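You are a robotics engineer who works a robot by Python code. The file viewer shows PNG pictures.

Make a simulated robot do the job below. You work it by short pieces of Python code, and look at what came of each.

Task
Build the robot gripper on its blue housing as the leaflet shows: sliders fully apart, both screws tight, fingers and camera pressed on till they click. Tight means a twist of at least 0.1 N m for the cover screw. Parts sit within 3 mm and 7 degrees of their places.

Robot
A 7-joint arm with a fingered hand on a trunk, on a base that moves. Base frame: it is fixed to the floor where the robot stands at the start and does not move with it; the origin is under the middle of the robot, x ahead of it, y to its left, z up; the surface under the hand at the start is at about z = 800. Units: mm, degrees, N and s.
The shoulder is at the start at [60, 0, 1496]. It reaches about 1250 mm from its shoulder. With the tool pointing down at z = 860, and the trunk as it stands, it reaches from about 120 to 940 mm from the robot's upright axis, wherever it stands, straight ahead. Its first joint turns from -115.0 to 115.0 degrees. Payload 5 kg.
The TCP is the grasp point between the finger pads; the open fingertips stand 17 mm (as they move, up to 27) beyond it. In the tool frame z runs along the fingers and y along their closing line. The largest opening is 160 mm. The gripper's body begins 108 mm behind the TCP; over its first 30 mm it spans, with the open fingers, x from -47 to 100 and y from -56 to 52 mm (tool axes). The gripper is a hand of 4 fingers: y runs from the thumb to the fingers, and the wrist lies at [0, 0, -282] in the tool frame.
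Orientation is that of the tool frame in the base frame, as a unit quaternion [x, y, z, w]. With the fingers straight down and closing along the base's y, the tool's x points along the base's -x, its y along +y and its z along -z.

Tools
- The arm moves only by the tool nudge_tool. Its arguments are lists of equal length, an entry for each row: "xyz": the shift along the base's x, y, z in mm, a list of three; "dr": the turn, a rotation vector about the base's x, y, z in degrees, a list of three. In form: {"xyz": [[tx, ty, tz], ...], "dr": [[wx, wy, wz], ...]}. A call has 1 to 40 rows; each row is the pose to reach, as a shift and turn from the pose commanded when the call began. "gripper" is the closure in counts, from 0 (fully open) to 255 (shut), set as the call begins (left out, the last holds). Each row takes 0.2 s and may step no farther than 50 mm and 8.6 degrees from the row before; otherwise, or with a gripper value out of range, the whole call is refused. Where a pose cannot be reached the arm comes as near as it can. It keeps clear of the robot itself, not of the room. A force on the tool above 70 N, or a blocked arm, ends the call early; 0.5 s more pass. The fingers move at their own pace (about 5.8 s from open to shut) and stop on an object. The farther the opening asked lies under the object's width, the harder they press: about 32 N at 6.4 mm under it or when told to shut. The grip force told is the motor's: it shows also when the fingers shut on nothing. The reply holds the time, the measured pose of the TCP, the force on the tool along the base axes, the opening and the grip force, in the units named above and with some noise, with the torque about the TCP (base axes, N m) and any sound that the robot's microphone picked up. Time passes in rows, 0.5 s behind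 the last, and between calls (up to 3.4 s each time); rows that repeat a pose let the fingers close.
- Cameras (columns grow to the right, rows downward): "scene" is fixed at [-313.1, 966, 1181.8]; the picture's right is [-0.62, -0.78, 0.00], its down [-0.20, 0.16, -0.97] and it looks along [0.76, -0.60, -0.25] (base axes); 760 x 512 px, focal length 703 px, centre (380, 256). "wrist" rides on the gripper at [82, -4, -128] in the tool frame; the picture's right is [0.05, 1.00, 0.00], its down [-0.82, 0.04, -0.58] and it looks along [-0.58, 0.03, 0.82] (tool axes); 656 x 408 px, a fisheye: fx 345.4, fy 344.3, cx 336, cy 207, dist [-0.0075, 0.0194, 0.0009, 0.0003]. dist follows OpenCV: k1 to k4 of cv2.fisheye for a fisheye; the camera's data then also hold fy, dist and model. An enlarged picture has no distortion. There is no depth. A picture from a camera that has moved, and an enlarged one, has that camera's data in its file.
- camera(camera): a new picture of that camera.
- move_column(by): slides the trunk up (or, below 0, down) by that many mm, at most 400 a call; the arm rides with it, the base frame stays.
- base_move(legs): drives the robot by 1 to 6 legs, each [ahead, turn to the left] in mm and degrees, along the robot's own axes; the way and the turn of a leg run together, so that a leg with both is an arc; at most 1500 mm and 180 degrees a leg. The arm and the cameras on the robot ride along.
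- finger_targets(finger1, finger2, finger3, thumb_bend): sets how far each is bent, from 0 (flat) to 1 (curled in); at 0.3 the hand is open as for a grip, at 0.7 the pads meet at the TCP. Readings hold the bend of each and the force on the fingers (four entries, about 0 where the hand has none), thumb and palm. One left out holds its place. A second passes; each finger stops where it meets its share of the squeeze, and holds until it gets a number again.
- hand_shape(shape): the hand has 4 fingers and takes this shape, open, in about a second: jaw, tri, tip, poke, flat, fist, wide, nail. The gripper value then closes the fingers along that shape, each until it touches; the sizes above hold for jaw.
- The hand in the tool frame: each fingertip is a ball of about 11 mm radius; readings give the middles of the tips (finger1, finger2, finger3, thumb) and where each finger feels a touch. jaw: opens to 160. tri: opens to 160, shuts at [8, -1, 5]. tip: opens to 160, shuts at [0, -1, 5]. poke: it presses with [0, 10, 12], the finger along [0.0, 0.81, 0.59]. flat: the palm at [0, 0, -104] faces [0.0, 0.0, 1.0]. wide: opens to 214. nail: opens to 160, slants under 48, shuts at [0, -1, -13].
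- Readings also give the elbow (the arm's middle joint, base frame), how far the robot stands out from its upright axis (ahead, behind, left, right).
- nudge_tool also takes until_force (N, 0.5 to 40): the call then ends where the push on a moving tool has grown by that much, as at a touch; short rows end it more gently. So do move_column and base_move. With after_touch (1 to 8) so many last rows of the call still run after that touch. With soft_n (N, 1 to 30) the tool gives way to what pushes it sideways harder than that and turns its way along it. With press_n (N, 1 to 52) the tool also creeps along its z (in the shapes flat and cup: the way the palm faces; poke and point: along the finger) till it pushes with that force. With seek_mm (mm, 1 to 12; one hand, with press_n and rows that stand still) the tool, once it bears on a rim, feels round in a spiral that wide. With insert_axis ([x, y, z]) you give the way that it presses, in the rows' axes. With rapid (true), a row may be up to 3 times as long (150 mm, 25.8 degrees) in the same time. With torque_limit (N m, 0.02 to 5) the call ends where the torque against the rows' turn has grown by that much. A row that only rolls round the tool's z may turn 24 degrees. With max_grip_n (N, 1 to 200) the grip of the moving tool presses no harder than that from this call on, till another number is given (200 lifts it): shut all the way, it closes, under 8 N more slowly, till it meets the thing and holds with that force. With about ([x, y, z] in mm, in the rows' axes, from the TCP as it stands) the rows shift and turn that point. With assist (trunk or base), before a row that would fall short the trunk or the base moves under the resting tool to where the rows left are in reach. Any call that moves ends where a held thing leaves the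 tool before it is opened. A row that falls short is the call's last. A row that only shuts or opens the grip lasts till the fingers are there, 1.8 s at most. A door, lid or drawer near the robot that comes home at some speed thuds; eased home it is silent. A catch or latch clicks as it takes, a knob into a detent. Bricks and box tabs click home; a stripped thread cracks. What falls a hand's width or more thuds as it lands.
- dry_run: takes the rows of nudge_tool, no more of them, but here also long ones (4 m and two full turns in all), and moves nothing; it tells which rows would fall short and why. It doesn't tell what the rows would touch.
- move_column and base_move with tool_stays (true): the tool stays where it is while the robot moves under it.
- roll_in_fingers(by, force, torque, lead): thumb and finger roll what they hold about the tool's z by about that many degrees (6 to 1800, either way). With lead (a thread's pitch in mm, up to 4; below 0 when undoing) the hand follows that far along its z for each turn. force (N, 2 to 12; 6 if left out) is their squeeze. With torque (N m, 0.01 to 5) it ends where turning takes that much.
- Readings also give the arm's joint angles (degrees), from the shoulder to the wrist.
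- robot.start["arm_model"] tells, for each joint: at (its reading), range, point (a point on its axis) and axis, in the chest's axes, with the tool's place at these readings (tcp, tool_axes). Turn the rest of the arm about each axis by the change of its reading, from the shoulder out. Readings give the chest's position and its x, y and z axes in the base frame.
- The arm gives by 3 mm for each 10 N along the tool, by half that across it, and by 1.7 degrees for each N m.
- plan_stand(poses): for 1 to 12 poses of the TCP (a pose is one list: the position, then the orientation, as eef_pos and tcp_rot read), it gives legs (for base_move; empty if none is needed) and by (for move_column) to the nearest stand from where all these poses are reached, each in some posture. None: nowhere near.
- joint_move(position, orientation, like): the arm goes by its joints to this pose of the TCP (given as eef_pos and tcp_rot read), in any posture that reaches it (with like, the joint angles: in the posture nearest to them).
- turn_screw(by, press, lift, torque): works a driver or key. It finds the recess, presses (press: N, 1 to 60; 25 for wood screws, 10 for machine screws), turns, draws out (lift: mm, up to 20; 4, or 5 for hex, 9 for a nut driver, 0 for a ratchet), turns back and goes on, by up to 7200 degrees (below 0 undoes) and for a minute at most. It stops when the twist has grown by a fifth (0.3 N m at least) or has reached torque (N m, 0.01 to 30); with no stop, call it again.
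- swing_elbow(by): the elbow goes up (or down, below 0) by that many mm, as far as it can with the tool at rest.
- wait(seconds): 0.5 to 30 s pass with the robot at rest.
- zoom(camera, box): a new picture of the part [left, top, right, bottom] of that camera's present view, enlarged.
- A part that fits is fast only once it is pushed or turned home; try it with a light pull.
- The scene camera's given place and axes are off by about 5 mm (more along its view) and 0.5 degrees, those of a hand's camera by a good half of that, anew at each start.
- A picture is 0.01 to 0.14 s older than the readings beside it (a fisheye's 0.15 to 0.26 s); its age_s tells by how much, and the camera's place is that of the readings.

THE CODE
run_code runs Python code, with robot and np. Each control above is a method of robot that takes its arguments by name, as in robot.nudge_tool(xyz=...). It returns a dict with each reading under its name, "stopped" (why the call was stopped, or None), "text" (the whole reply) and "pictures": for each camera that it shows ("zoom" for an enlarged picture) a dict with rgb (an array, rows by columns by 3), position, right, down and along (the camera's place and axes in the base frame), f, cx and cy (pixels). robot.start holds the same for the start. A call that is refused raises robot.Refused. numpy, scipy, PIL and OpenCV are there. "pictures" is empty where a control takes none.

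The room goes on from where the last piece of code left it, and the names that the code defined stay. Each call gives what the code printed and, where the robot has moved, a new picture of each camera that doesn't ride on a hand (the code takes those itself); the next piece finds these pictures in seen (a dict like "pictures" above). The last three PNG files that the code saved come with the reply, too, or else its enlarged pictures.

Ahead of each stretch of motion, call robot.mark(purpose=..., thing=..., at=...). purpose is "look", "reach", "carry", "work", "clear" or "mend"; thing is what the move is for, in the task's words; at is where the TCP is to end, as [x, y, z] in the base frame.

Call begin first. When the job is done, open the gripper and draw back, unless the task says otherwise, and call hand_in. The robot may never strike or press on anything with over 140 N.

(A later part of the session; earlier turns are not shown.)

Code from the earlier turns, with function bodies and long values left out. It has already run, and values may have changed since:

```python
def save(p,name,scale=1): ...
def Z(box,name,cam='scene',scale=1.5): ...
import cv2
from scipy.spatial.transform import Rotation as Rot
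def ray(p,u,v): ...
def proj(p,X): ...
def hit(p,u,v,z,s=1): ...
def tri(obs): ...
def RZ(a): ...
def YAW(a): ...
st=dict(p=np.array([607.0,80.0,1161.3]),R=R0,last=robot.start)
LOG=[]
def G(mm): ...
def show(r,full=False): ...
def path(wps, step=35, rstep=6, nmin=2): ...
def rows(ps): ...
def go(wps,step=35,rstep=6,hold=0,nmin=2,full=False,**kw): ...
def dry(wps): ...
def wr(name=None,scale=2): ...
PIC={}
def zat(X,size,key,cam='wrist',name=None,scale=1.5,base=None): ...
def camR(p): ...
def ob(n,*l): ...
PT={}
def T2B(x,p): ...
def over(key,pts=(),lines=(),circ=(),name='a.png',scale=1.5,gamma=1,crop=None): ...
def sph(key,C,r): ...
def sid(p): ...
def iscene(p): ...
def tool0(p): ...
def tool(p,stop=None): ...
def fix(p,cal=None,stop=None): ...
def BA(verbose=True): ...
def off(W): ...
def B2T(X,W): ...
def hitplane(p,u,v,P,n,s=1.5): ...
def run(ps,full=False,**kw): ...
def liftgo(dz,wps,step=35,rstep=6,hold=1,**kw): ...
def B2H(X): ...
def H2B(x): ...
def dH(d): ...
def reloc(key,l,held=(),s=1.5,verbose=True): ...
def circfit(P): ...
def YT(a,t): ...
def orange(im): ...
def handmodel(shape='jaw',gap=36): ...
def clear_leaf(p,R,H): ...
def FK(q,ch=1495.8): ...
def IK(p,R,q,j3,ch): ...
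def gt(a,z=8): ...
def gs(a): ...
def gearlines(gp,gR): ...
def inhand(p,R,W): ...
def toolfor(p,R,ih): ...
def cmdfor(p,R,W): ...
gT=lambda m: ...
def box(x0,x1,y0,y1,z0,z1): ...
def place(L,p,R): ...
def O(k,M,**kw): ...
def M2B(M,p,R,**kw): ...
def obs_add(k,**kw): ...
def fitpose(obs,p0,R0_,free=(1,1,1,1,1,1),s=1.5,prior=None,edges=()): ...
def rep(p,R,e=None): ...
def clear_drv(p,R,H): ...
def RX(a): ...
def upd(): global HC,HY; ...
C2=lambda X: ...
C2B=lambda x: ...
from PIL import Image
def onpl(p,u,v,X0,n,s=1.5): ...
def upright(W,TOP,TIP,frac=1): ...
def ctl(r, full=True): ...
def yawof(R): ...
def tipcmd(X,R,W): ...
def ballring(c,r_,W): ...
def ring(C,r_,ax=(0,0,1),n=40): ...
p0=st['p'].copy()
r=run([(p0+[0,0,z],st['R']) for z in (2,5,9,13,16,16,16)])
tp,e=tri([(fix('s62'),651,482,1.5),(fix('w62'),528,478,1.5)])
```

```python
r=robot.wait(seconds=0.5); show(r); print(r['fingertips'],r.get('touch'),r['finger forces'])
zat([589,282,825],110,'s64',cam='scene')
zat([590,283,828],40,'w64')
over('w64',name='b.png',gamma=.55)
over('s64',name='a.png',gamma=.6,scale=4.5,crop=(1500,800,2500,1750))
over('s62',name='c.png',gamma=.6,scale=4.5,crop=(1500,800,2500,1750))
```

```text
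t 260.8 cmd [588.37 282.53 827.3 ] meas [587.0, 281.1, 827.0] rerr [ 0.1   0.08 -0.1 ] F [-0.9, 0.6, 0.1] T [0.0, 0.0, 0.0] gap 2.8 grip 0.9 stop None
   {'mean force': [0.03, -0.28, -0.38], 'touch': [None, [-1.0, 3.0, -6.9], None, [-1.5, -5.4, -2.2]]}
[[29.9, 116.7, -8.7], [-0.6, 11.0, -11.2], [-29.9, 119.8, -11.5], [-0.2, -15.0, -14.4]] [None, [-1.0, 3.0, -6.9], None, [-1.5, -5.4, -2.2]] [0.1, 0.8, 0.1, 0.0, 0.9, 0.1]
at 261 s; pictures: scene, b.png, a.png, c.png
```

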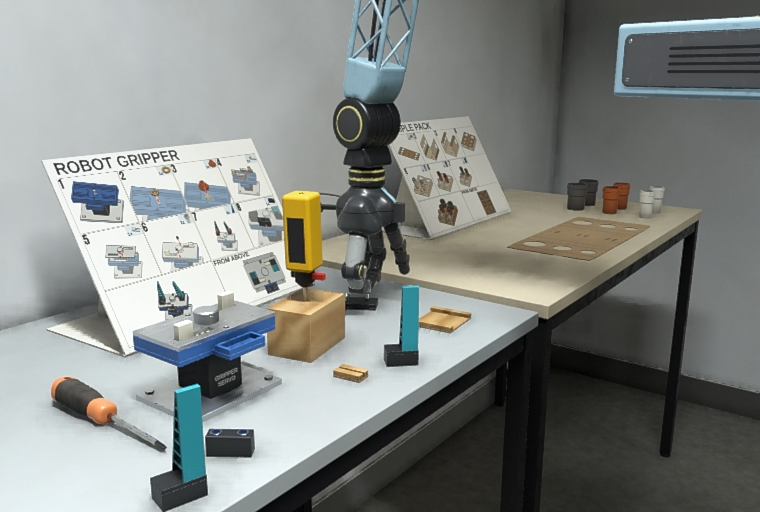

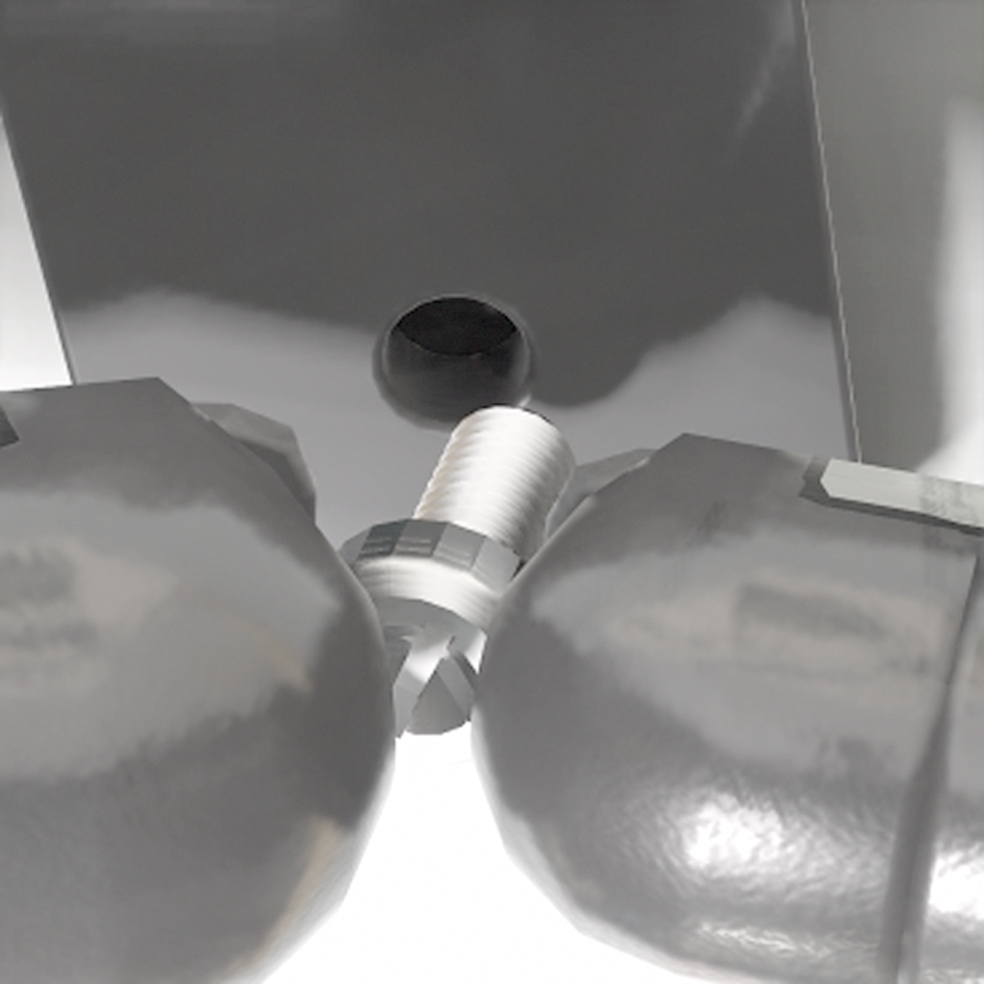

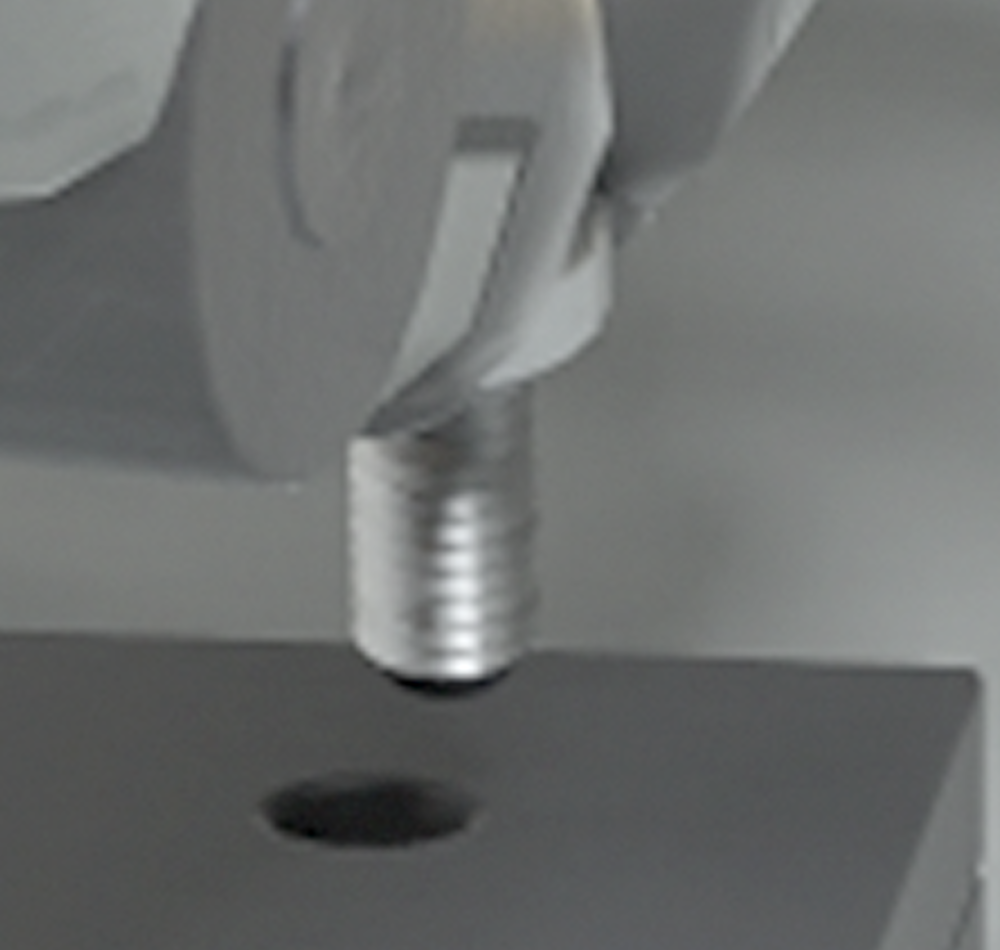

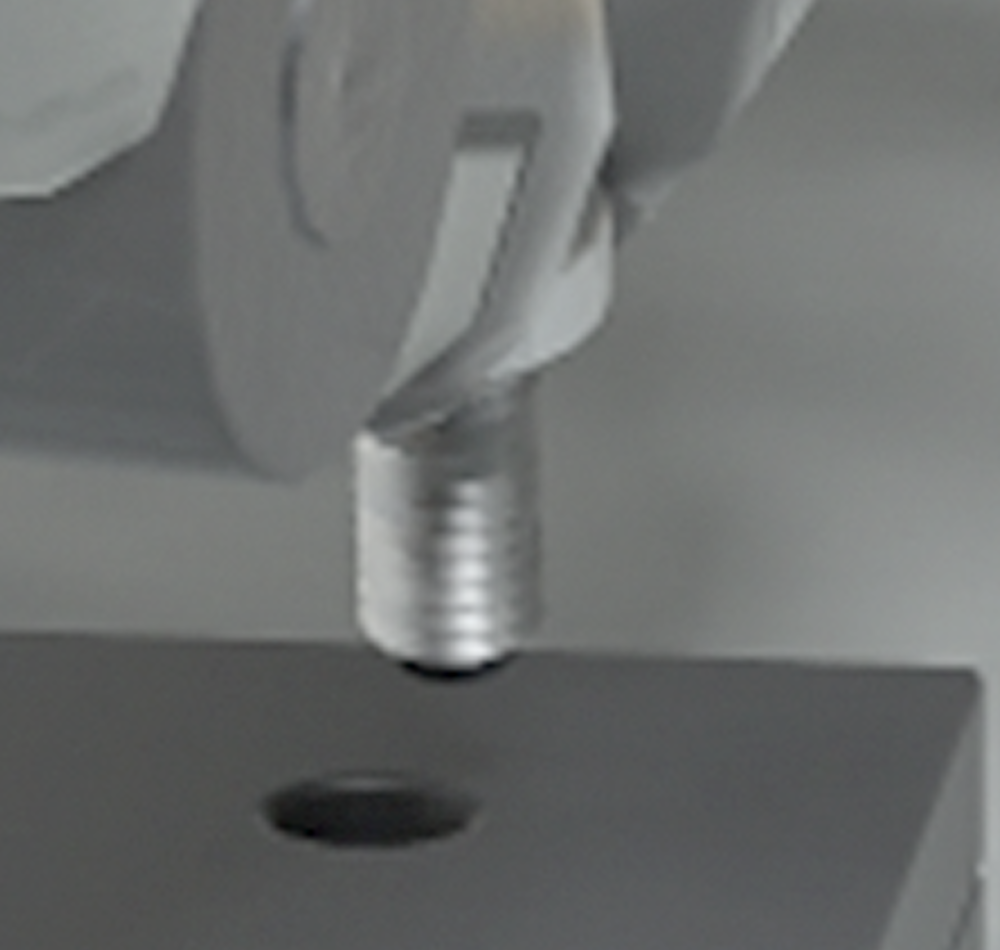

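```python
robot.mark(purpose='mend',thing='first screw: firm up the pinch over its holder',at=[587.5,286,823])
p0=st['p'].copy(); d=np.array([-0.7,3.6,0])
r=run([(p0+d*.8-[0,0,1.5],st['R']),(p0+d-[0,0,3.3],st['R']),(p0+d-[0,0,3.3],st['R']),(p0+d-[0,0,3.3],st['R'])])
print(r['fingertips'],r.get('touch'),r['finger forces'])
zat([589,282,825],110,'s65',cam='scene')
zat([590,283,822],40,'w65')
over('w65',name='b.png',gamma=.55)
over('s65',name='a.png',gamma=.6,scale=4.5,crop=(1500,800,2500,1750))
```

```text
t 261.9 cmd [587.67 286.13 824.  ] meas [587.2, 285.3, 823.7] rerr [ 0.1   0.08 -0.1 ] F [0.2, 0.9, -0.8] T [-0.01, 0.02, 0.0] gap 2.8 grip 0.7 stop None
   {'mean force': [0.09, 0.01, -0.23], 'touch': [None, [-1.1, 3.0, -6.5], None, [-2.4, -5.4, -2.3]], "joints allow a turn about the tool's z of": [150.0, -320.0]}
[[29.7, 118.7, -9.9], [-0.6, 11.0, -11.2], [-30.6, 122.0, -13.1], [-0.2, -15.0, -14.4]] [None, [-1.1, 3.0, -6.5], None, [-2.4, -5.4, -2.3]] [0.0, 0.9, 0.0, 0.0, 1.0, 0.0]
at 262 s; pictures: scene, b.png, a.png
```

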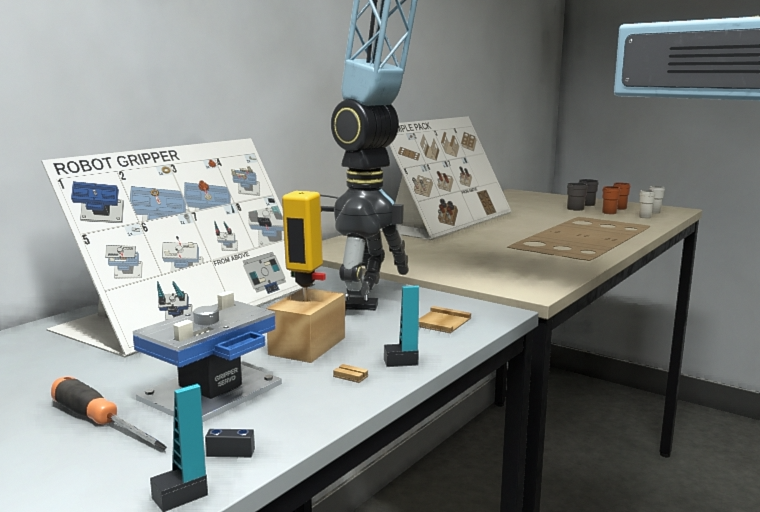

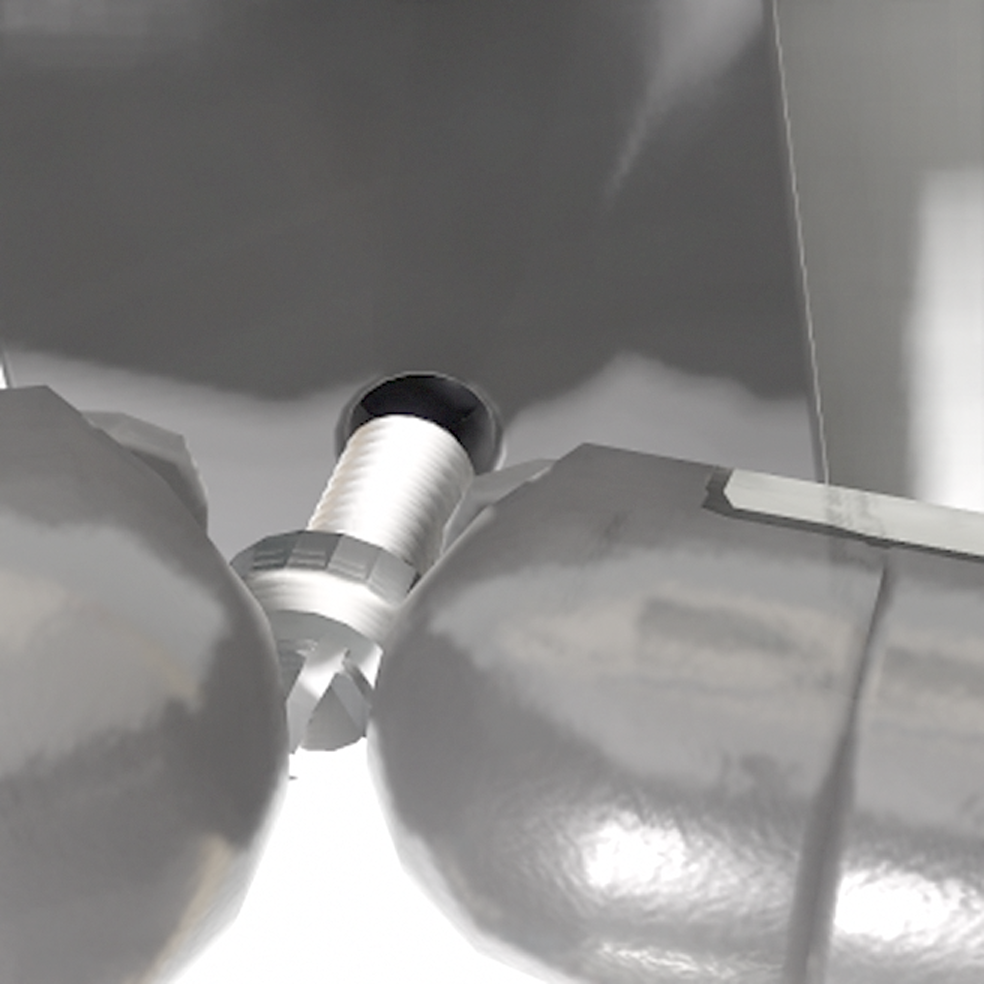

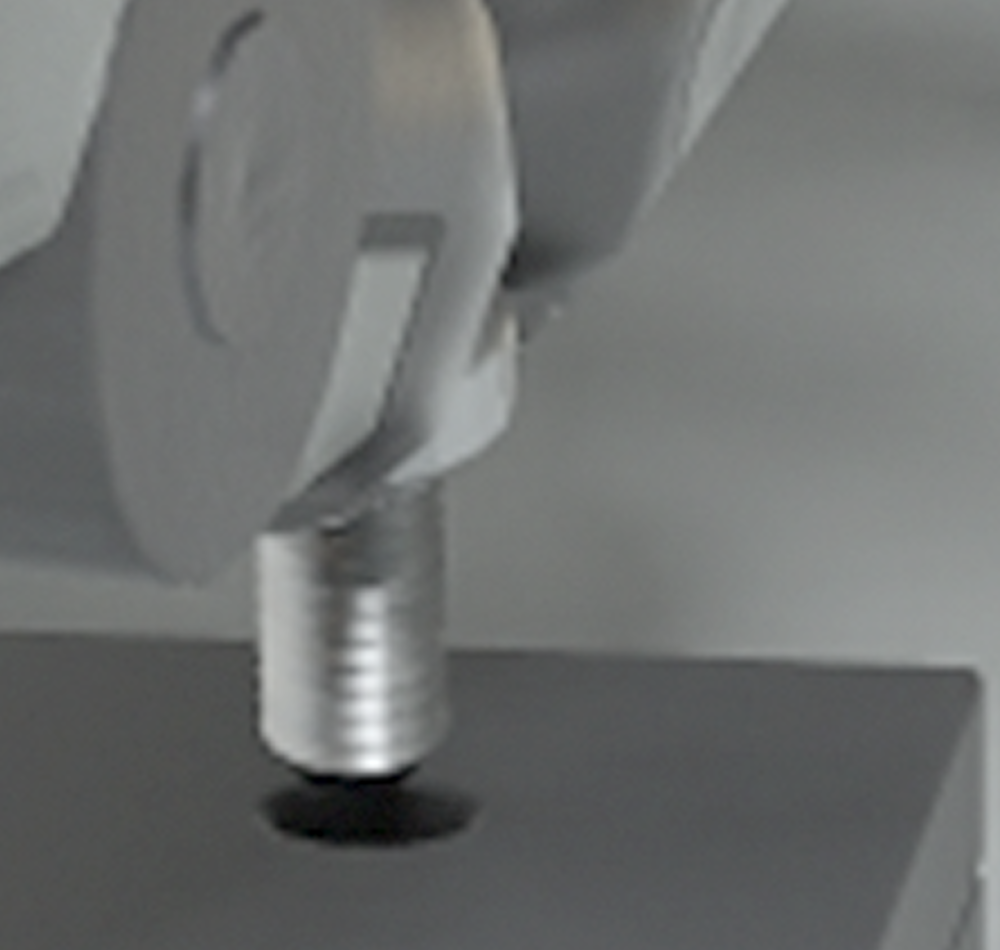

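```python
def toolview(key,ref,size=700,f=None,center=(-1.5,0,0)):
    # resample picture `key` into a fixed virtual camera in the tool frame
    p=PIC[key]; t,R=tool0(p); Rm=R.as_matrix()
    A=Rm.T@np.stack([p['right'],p['down'],p['along']],1); o=Rm.T@(np.array(p['position'])-t)
    al=np.array(center)-o; D=np.linalg.norm(al); al/=D; ri=np.array([0,1.,0]); ri-=al*(ri@al); ri/=np.linalg.norm(ri); dn=np.cross(al,ri)
    f=size/ref*D; u,v=np.meshgrid(np.arange(size)-size/2,np.arange(size)-size/2)
    d=u[...,None]/f*ri+v[...,None]/f*dn+al; c=d@A
    return cv2.remap(p['rgb'],(p['cx']+p['f']*c[...,0]/c[...,2]-.5).astype('f4'),(p['cy']+p['f']*c[...,1]/c[...,2]-.5).astype('f4'),cv2.INTER_CUBIC)
ims=[toolview(k,28,600) for k in ('w63','w64','w65')]
Image.fromarray((255*(np.hstack(ims)/255.)**.6).astype('u1')).save('c.png')
g=[cv2.cvtColor(i,cv2.COLOR_RGB2GRAY).astype('f4') for i in ims]
def screwlines(P,a,L=19.5):
    a=np.array(a)/np.linalg.norm(a)
    return [ring(P,4.4,a),ring(P+a*1.7,5.5,a),ring(P+a*4.7,5.5,a),ring(P+a*(L-.9),3,a),ring(P+a*L,2.2,a)]
reloc('w65',[(np.r_[PT['screw1'][:2],812.3],420,438)])
tp,e=tri([(fix('s65'),(1500+355)/3,(800+730)/3,1.5),(fix('w65'),409,467,1.5)]); print(tp,e,B2T(tp,'w65'))
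hp,e=tri([(fix('s65'),(1500+347)/3,(800+405)/3,1.5),(fix('w65'),328,637,1.5)]); print(hp,e,B2T(hp,'w65'),np.linalg.norm(tp-hp))
a_=(tp-hp)/np.linalg.norm(tp-hp); L_=np.linalg.norm(tp-hp)+5.6
over('w65',lines=screwlines(hp-a_*4.7,a_,L_),name='b.png',gamma=.55)
over('s65',lines=screwlines(hp-a_*4.7,a_,L_),name='a.png',gamma=.6,scale=4.5,crop=(1500,800,2500,1750))
```

```text
reloc [ 0.35  0.09 -0.2   0.   -0.    0.  ] res [0.01] tool [587.84 285.97 824.83] cmd-tool [-0.17  0.16 -0.83]
[588.06 283.07 815.38] [0.03, 0.03] [-1.39  2.59  9.44]
[585.42 285.3  827.54] [0.09, 0.09] [-2.4  -0.75 -2.71] 12.64409847254882
at 262 s; pictures: c.png, b.png, a.png
```

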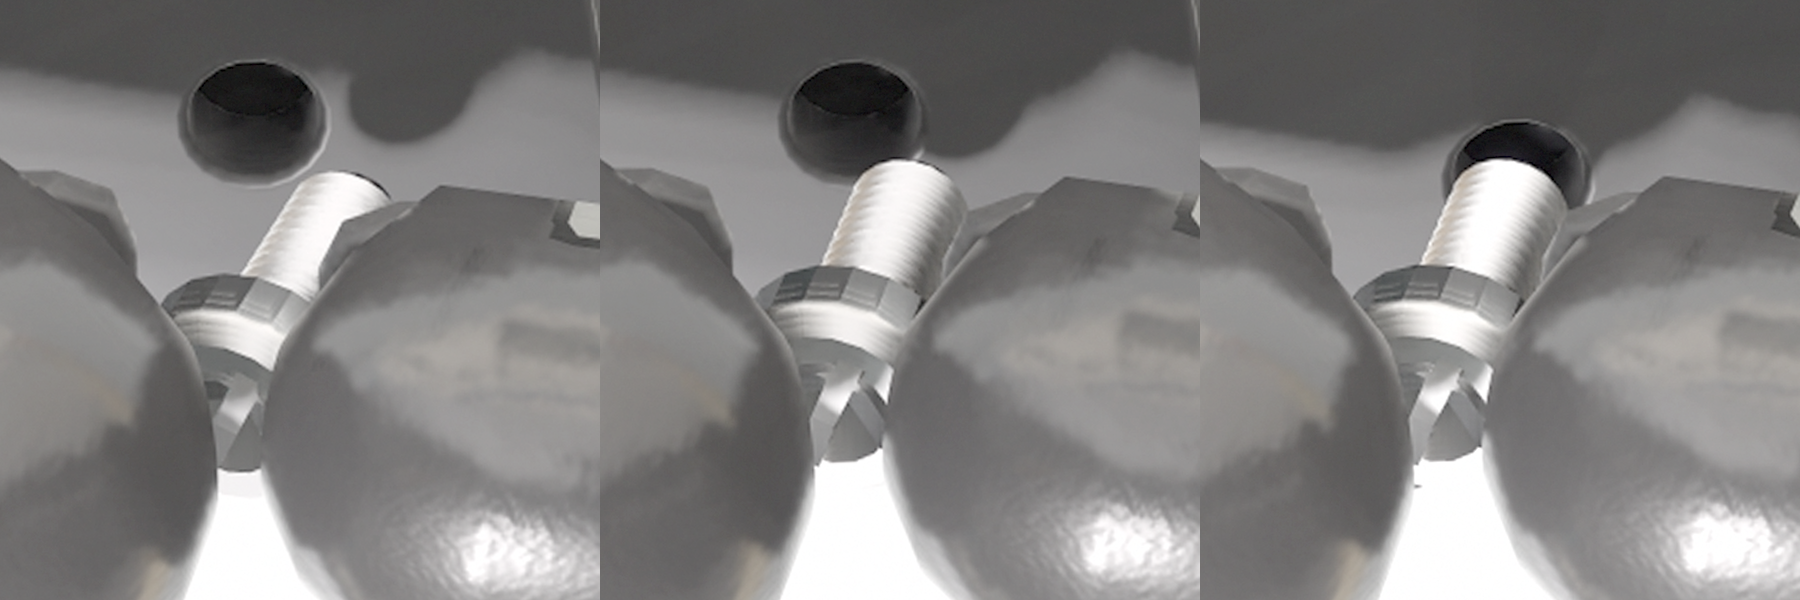

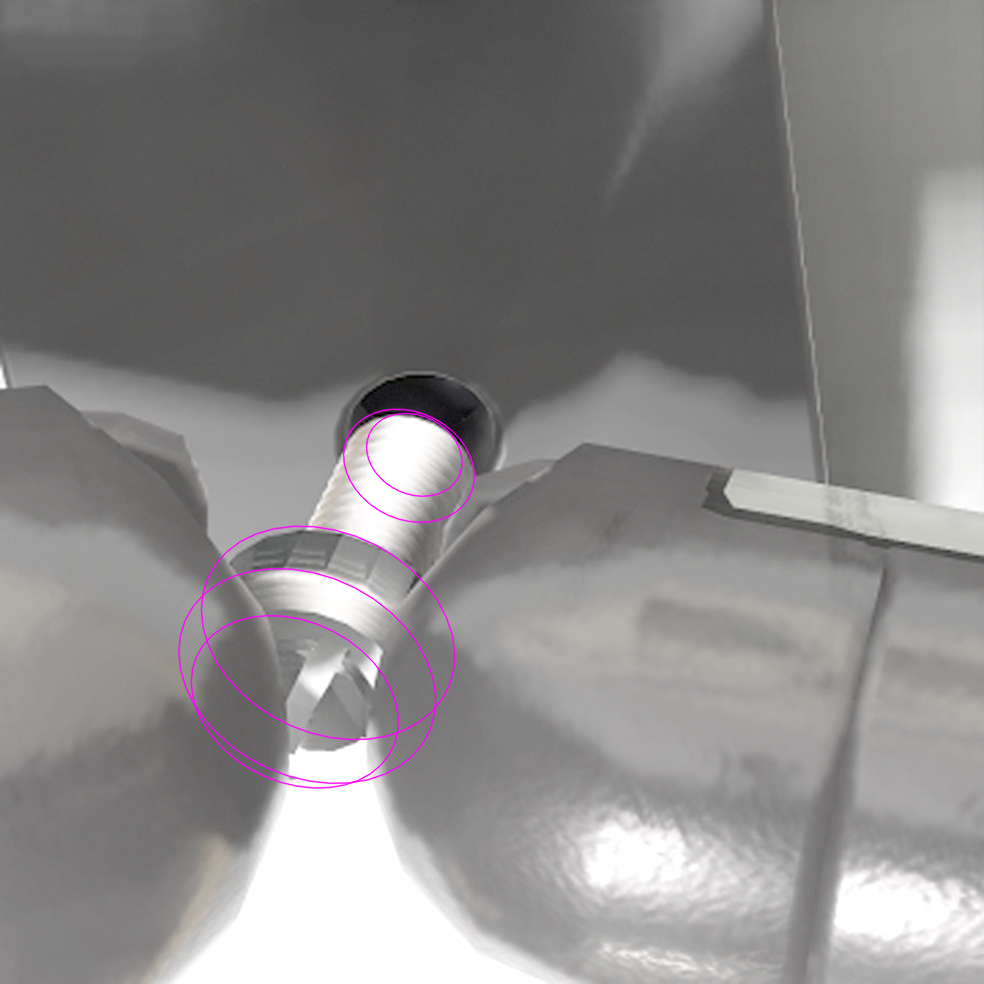

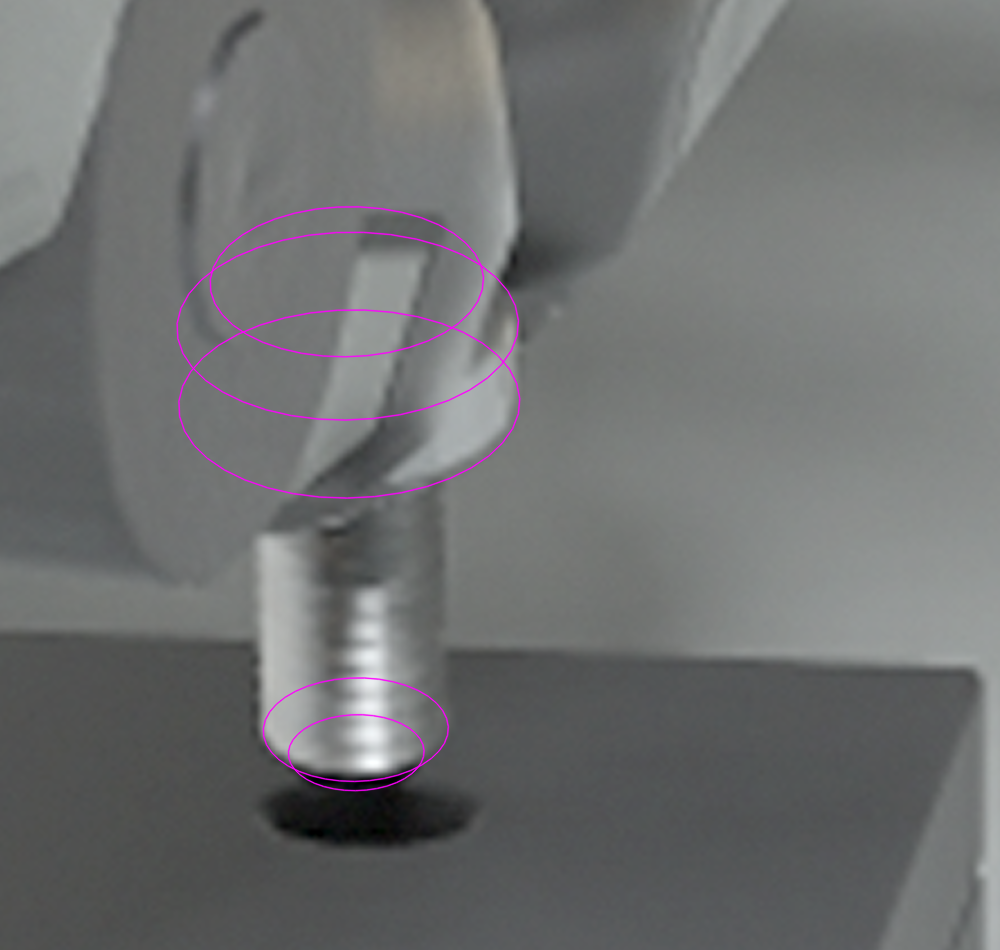

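```python
from scipy.optimize import least_squares
print(cv2.phaseCorrelate(g[1][230:380,170:300].copy(),g[2][230:380,170:300].copy()))
W='w65'; ST=B2T(tp+a_*.9,W); SH=B2T(hp,W); print(ST,SH)
def clear_leaf(p,R,Hm):
    X=p+R.apply(Hm[:,:3]); A_=np.array([748,284,800.]); e=np.array([620-748,686-284,0.]); e/=np.linalg.norm(e); h_=np.cross([0,0,1],e)
    nn=h_*np.cos(np.radians(22))+np.array([0,0,1])*np.sin(np.radians(22))
    return round(float(((X-A_)@nn-Hm[:,3]).min()),1)
Ru=upright(W,SH,ST); Rf=RZ(-140-yawof(Ru))*Ru
CF=H2B([35.55,0,5.0]); CN=H2B([-35.55,0,5.0])
print('holes scene', B2H(hit(fix('s56_cover'),442.5,332,894.9,1.5)),B2H(hit(fix('s56_cover'),803.5,446.5,894.9,1.5)))
pe,Re=cmdfor(CF+[0,0,3.5]-Rf.apply(ST),Rf,W); p0=st['p'].copy(); R0_=st['R']
def mixR(Ra,Rb,f): return Rot.from_rotvec((Rb*Ra.inv()).as_rotvec()*f)*Ra
wps=[(p0+[5,3,40],mixR(R0_,Re,.05)),([625,370,925],mixR(R0_,Re,.5)),([612,460,940],mixR(R0_,Re,.7)),([575,550,942],mixR(R0_,Re,.9)),([510,625,940],Re),(pe+[0,0,18],Re),(pe,Re)]
Hn=handmodel('nail',4)
for p,R in path(wps,25,4): print(np.round(p),clear_drv(p,R,Hn),clear_leaf(p,R,Hn))
dry(wps)
```

```text
((-0.046372709401637735, -0.8267901371636981), 0.8472708906950774)
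[-1.32  2.82 10.31] [-2.4  -0.75 -2.71]
holes scene [35.3  -0.42  4.99] [-36.     0.34   4.99]
[589. 287. 836.] (np.float64(88.1), np.float64(61.4)) 87.2
[592. 289. 859.] (np.float64(88.4), np.float64(72.4)) 92.1
[599. 304. 875.] (np.float64(79.5), np.float64(76.3)) 85.4
[606. 322. 889.] (np.float64(68.5), np.float64(76.8)) 76.1
[613. 340. 902.] (np.float64(59.2), np.float64(75.5)) 66.8
[620. 358. 916.] (np.float64(53.5), np.float64(76.9)) 57.6
[624. 378. 926.] (np.float64(47.9), np.float64(74.5)) 50.5
[620. 402. 930.] (np.float64(40.3), np.float64(68.2)) 47.0
[617. 425. 934.] (np.float64(40.9), np.float64(68.5)) 43.5
[614. 448. 938.] (np.float64(43.2), np.float64(75.1)) 40.0
[607. 471. 940.] (np.float64(45.4), np.float64(78.0)) 38.7
[598. 493. 941.] (np.float64(48.2), np.float64(80.0)) 39.4
[589. 515. 941.] (np.float64(51.1), np.float64(82.0)) 40.2
[580. 537. 942.] (np.float64(54.8), np.float64(84.1)) 41.0
[568. 558. 942.] (np.float64(55.5), np.float64(79.7)) 44.8
[553. 576. 941.] (np.float64(52.7), np.float64(73.1)) 52.8
[537. 594. 941.] (np.float64(50.4), np.float64(68.6)) 60.8
[521. 612. 940.] (np.float64(50.5), np.float64(64.2)) 68.8
[505. 629. 938.] (np.float64(46.0), np.float64(57.5)) 77.0
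[487. 642. 929.] (np.float64(39.6), np.float64(44.5)) 85.8
[482. 646. 916.] (np.float64(39.3), np.float64(33.9)) 84.8
[482. 646. 908.] (np.float64(39.3), np.float64(29.0)) 81.7
every row is in reach
fingertips at the last pose, as now bent (base frame): [[580.0, 575.0, 885.0], [491.0, 635.0, 917.0], [538.0, 533.0, 891.0], [475.0, 654.0, 925.0]]
at 262 s; pictures: scene
```

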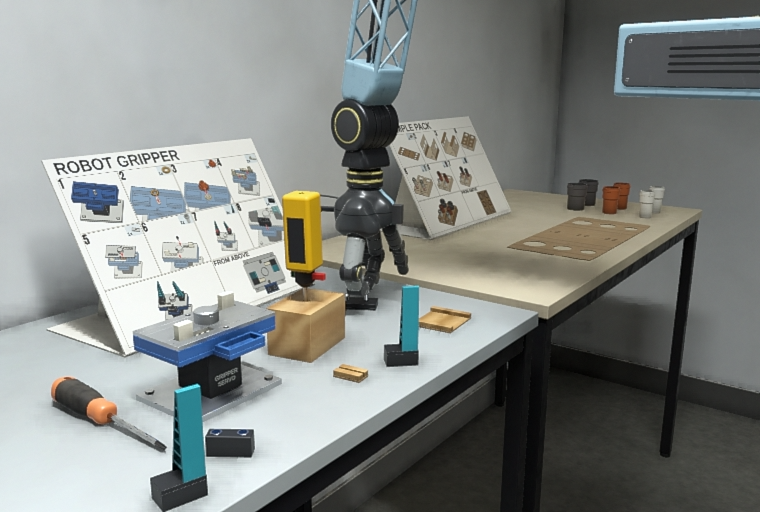

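```python
robot.mark(purpose='carry',thing='first screw to the far cover hole',at=[482,646,901])
r=liftgo([3],wps,step=25,rstep=4,hold=3)
print(r['fingertips'],r.get('touch'),r['finger forces'])
zat(CF+[0,0,5],100,'s66',cam='scene')
zat(CF+[0,0,5],40,'w66')
over('w66',name='b.png',gamma=.7)
over('s66',name='a.png',gamma=.8,scale=4.5,crop=(1200,700,2200,1650))
```

```text
t 267.3 cmd [481.95 645.61 908.14] meas [482.0, 644.8, 908.0] rerr [ 0.07  0.05 -0.1 ] F [-0.1, 0.3, 0.3] T [0.0, 0.01, 0.01] gap 2.8 grip 0.3 stop None
   {'mean force': [-0.18, 0.0, -0.44], 'touch': [None, [-0.7, 2.4, -6.9], None, [-1.7, -5.6, -2.2]], "joints allow a turn about the tool's z of": [110.0, -310.0]}
[[29.7, 118.7, -9.9], [-0.6, 11.0, -11.2], [-30.1, 121.1, -12.5], [-0.2, -15.0, -14.4]] [None, [-0.7, 2.4, -6.9], None, [-1.7, -5.6, -2.2]] [0.0, 0.9, 0.0, 0.0, 0.8, 0.0]
at 267 s; pictures: scene, b.png, a.png
```

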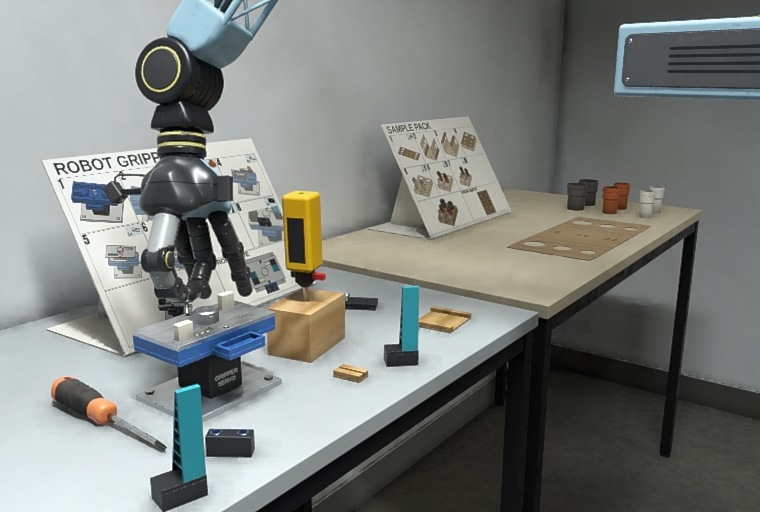

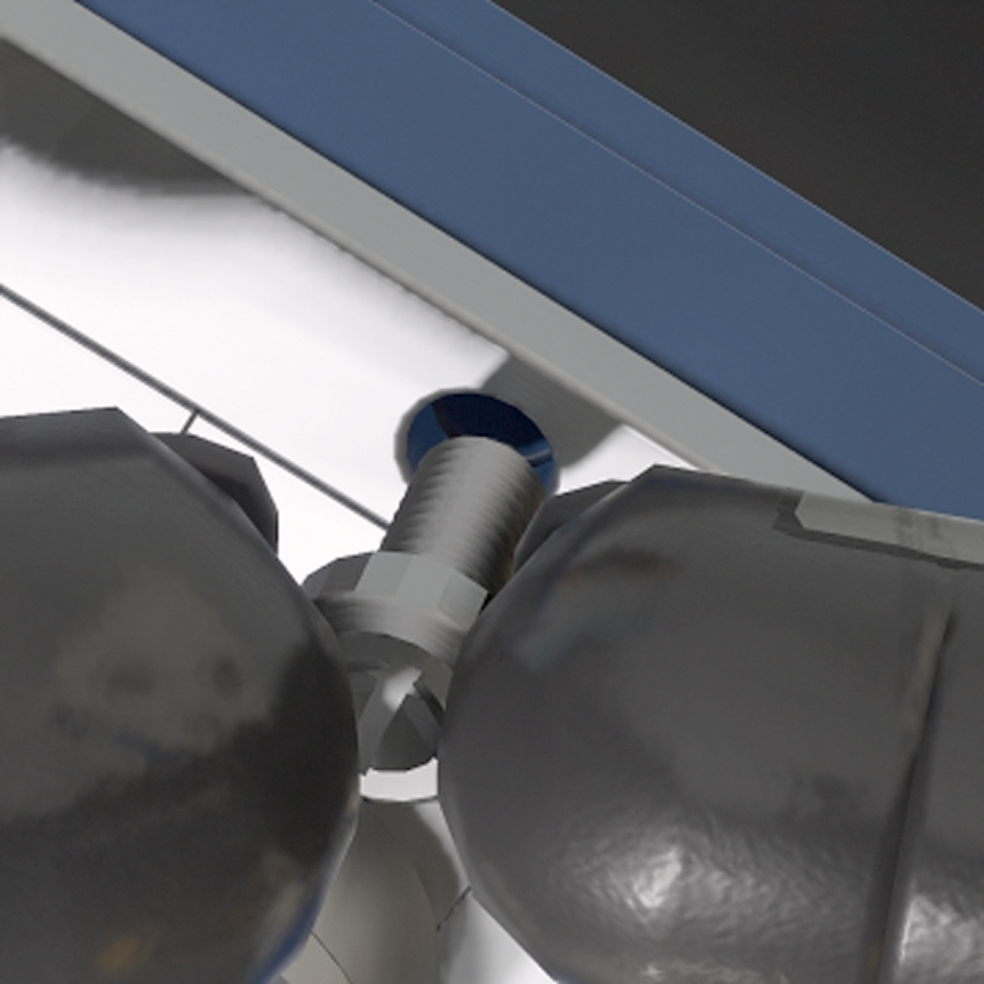

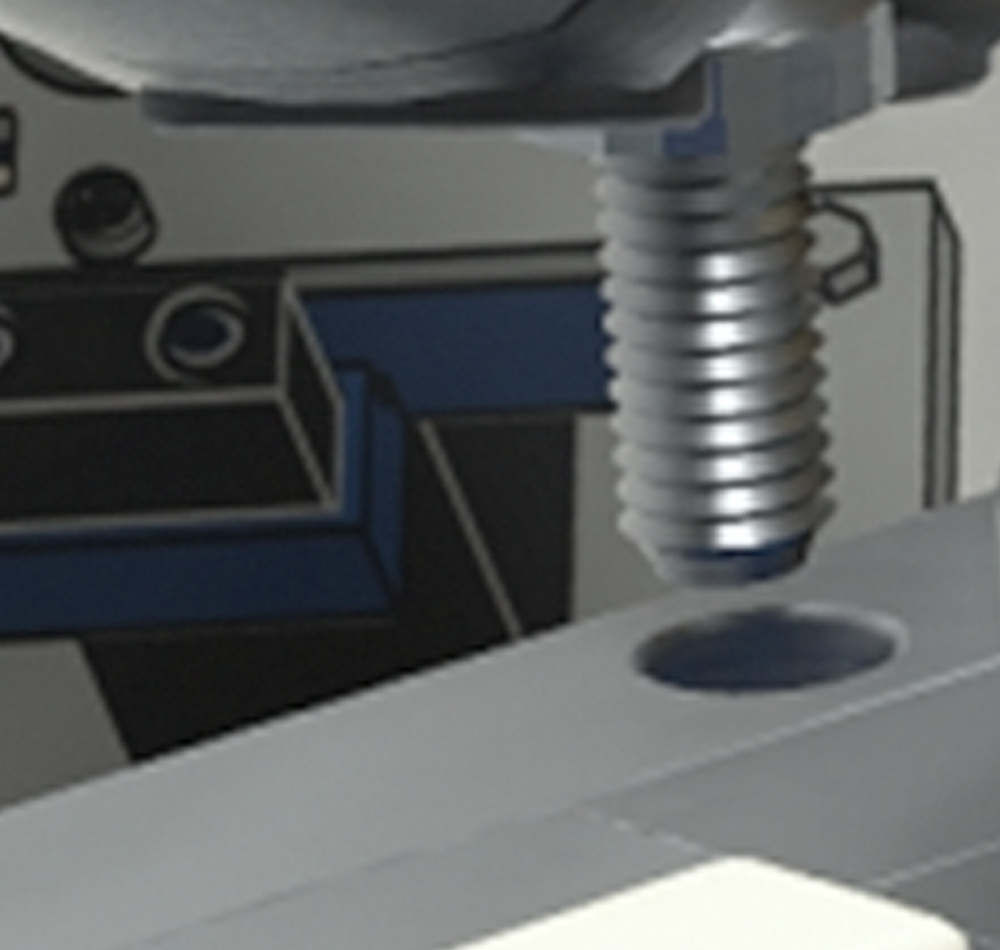

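```python
sc=lambda x,y,c=(1200,700):((c[0]+x)/3,(c[1]+y)/3)
hf=hit(fix('s66'),*sc(768,648),894.9,1.5); print(B2H(hf))
hf,e=tri([(fix('s66'),*sc(768,648),1.5),(fix('w66'),478,460,1.5)]); print(hf,e,B2H(hf))
tp,e=tri([(fix('s66'),*sc(727,512),1.5),(fix('w66'),480,488,1.5)]); print(tp,e,B2T(tp,'w66'),'delta',hf-tp)
d=(hf-tp)*[1,1,0]; p0=st['p'].copy(); hgt=tp[2]-.9-hf[2]; print(hgt)
r=run([(p0+d-[0,0,hgt*.4],st['R'])]+[(p0+d-[0,0,hgt-.5],st['R'])]*3)
zat(CF+[0,0,5],100,'s67',cam='scene')
zat(CF+[0,0,5],40,'w67')
over('w67',name='b.png',gamma=.7)
over('s67',name='a.png',gamma=.8,scale=4.5,crop=(1200,700,2200,1650))
```

```text
[35.23 -0.32  4.99]
[480.2  643.5  894.98] [0.15, 0.15] [35.12 -0.4   5.07]
[481.89 643.63 898.72] [0.27, 0.27] [-0.99  2.5   9.23] delta [-1.69 -0.13 -3.74]
2.841807512434798
t 268.2 cmd [480.26 645.48 905.79] meas [479.8, 645.0, 904.3] rerr [ 0.07  0.05 -0.1 ] F [-0.3, 0.3, -0.5] T [0.01, 0.0, 0.03] gap 2.8 grip 0.6 stop None
   {'mean force': [-0.14, -0.23, 0.0], 'touch': [None, [-0.5, 2.6, -7.1], None, [-2.1, -5.8, -2.2]], "joints allow a turn about the tool's z of": [110.0, -310.0]}
at 268 s; pictures: scene, b.png, a.png
```

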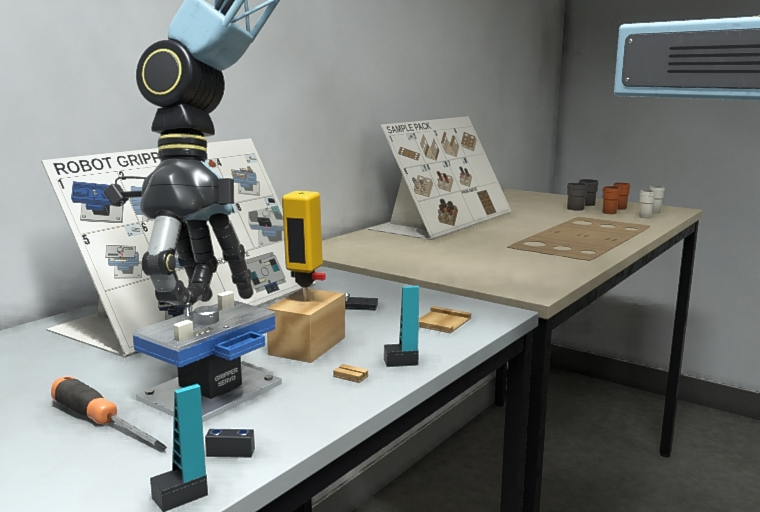

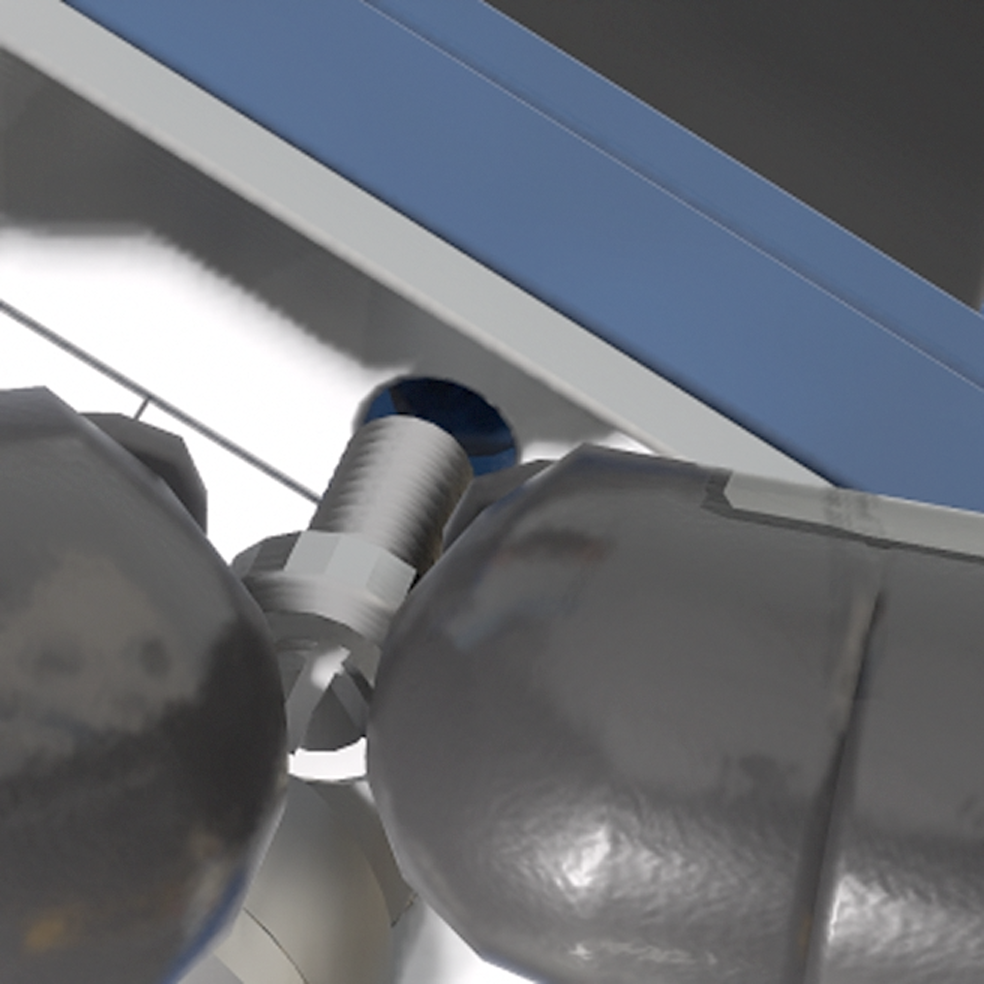

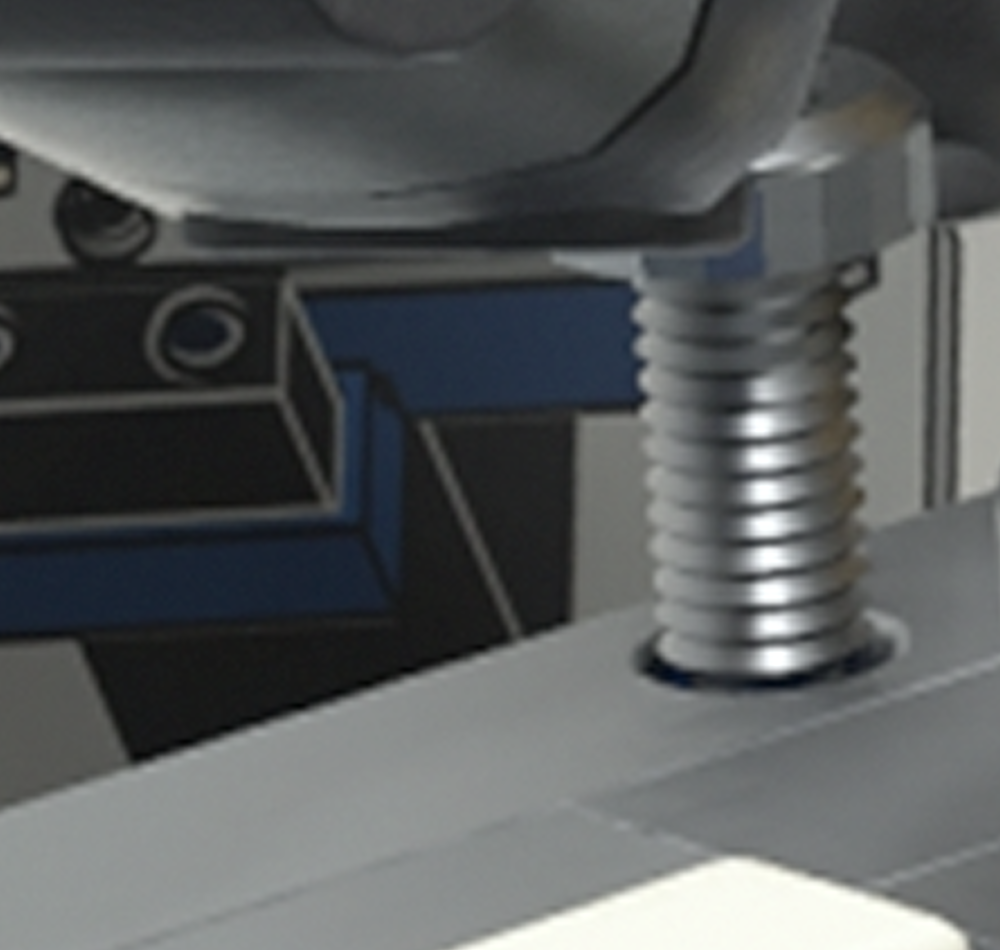

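```python
hf,e=tri([(fix('s67'),*sc(768,648),1.5),(fix('w67'),437,447,1.5)]); print(hf,e,B2H(hf))
tp,e=tri([(fix('s67'),*sc(767,640),1.5),(fix('w67'),409,467,1.5)]); print(tp,e,B2T(tp,'w67'),'delta',hf-tp)
d=(hf-tp)*[.8,.8,0]; p0=st['p'].copy()
r=run([(p0+d,st['R'])]+[(p0+d-[0,0,z],st['R']) for z in (0.6,1.6,2.6,3.6,3.6,3.6)])
print(r['fingertips'],r.get('touch'),r['finger forces'])
zat(CF+[0,0,5],100,'s68',cam='scene')
zat(CF+[0,0,5],40,'w68')
over('w68',name='b.png',gamma=.7)
over('s68',name='a.png',gamma=.8,scale=4.5,crop=(1400,700,2400,1650))
```

```text
[479.18 644.46 895.17] [0.4, 0.4] [34.38  0.79  5.26]
[477.93 644.86 895.91] [0.27, 0.27] [-2.16  2.78 10.26] delta [ 1.25 -0.39 -0.74]
t 269.7 cmd [481.26 645.17 902.19] meas [480.9, 644.0, 902.4] rerr [ 0.07  0.05 -0.1 ] F [0.7, -0.2, -0.4] T [0.01, 0.01, 0.01] gap 2.8 grip 0.9 stop None
   {'mean force': [-0.01, 0.3, -0.02], 'touch': [None, [-1.4, 2.7, -7.4], None, [-2.3, -6.6, -2.3]], "joints allow a turn about the tool's z of": [110.0, -310.0]}
[[29.7, 118.7, -9.9], [-0.6, 11.0, -11.2], [-30.1, 121.1, -12.5], [-0.2, -15.0, -14.4]] [None, [-1.4, 2.7, -7.4], None, [-2.3, -6.6, -2.3]] [0.1, 0.9, 0.1, 0.1, 0.9, 0.0]
at 270 s; pictures: scene, b.png, a.png
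```

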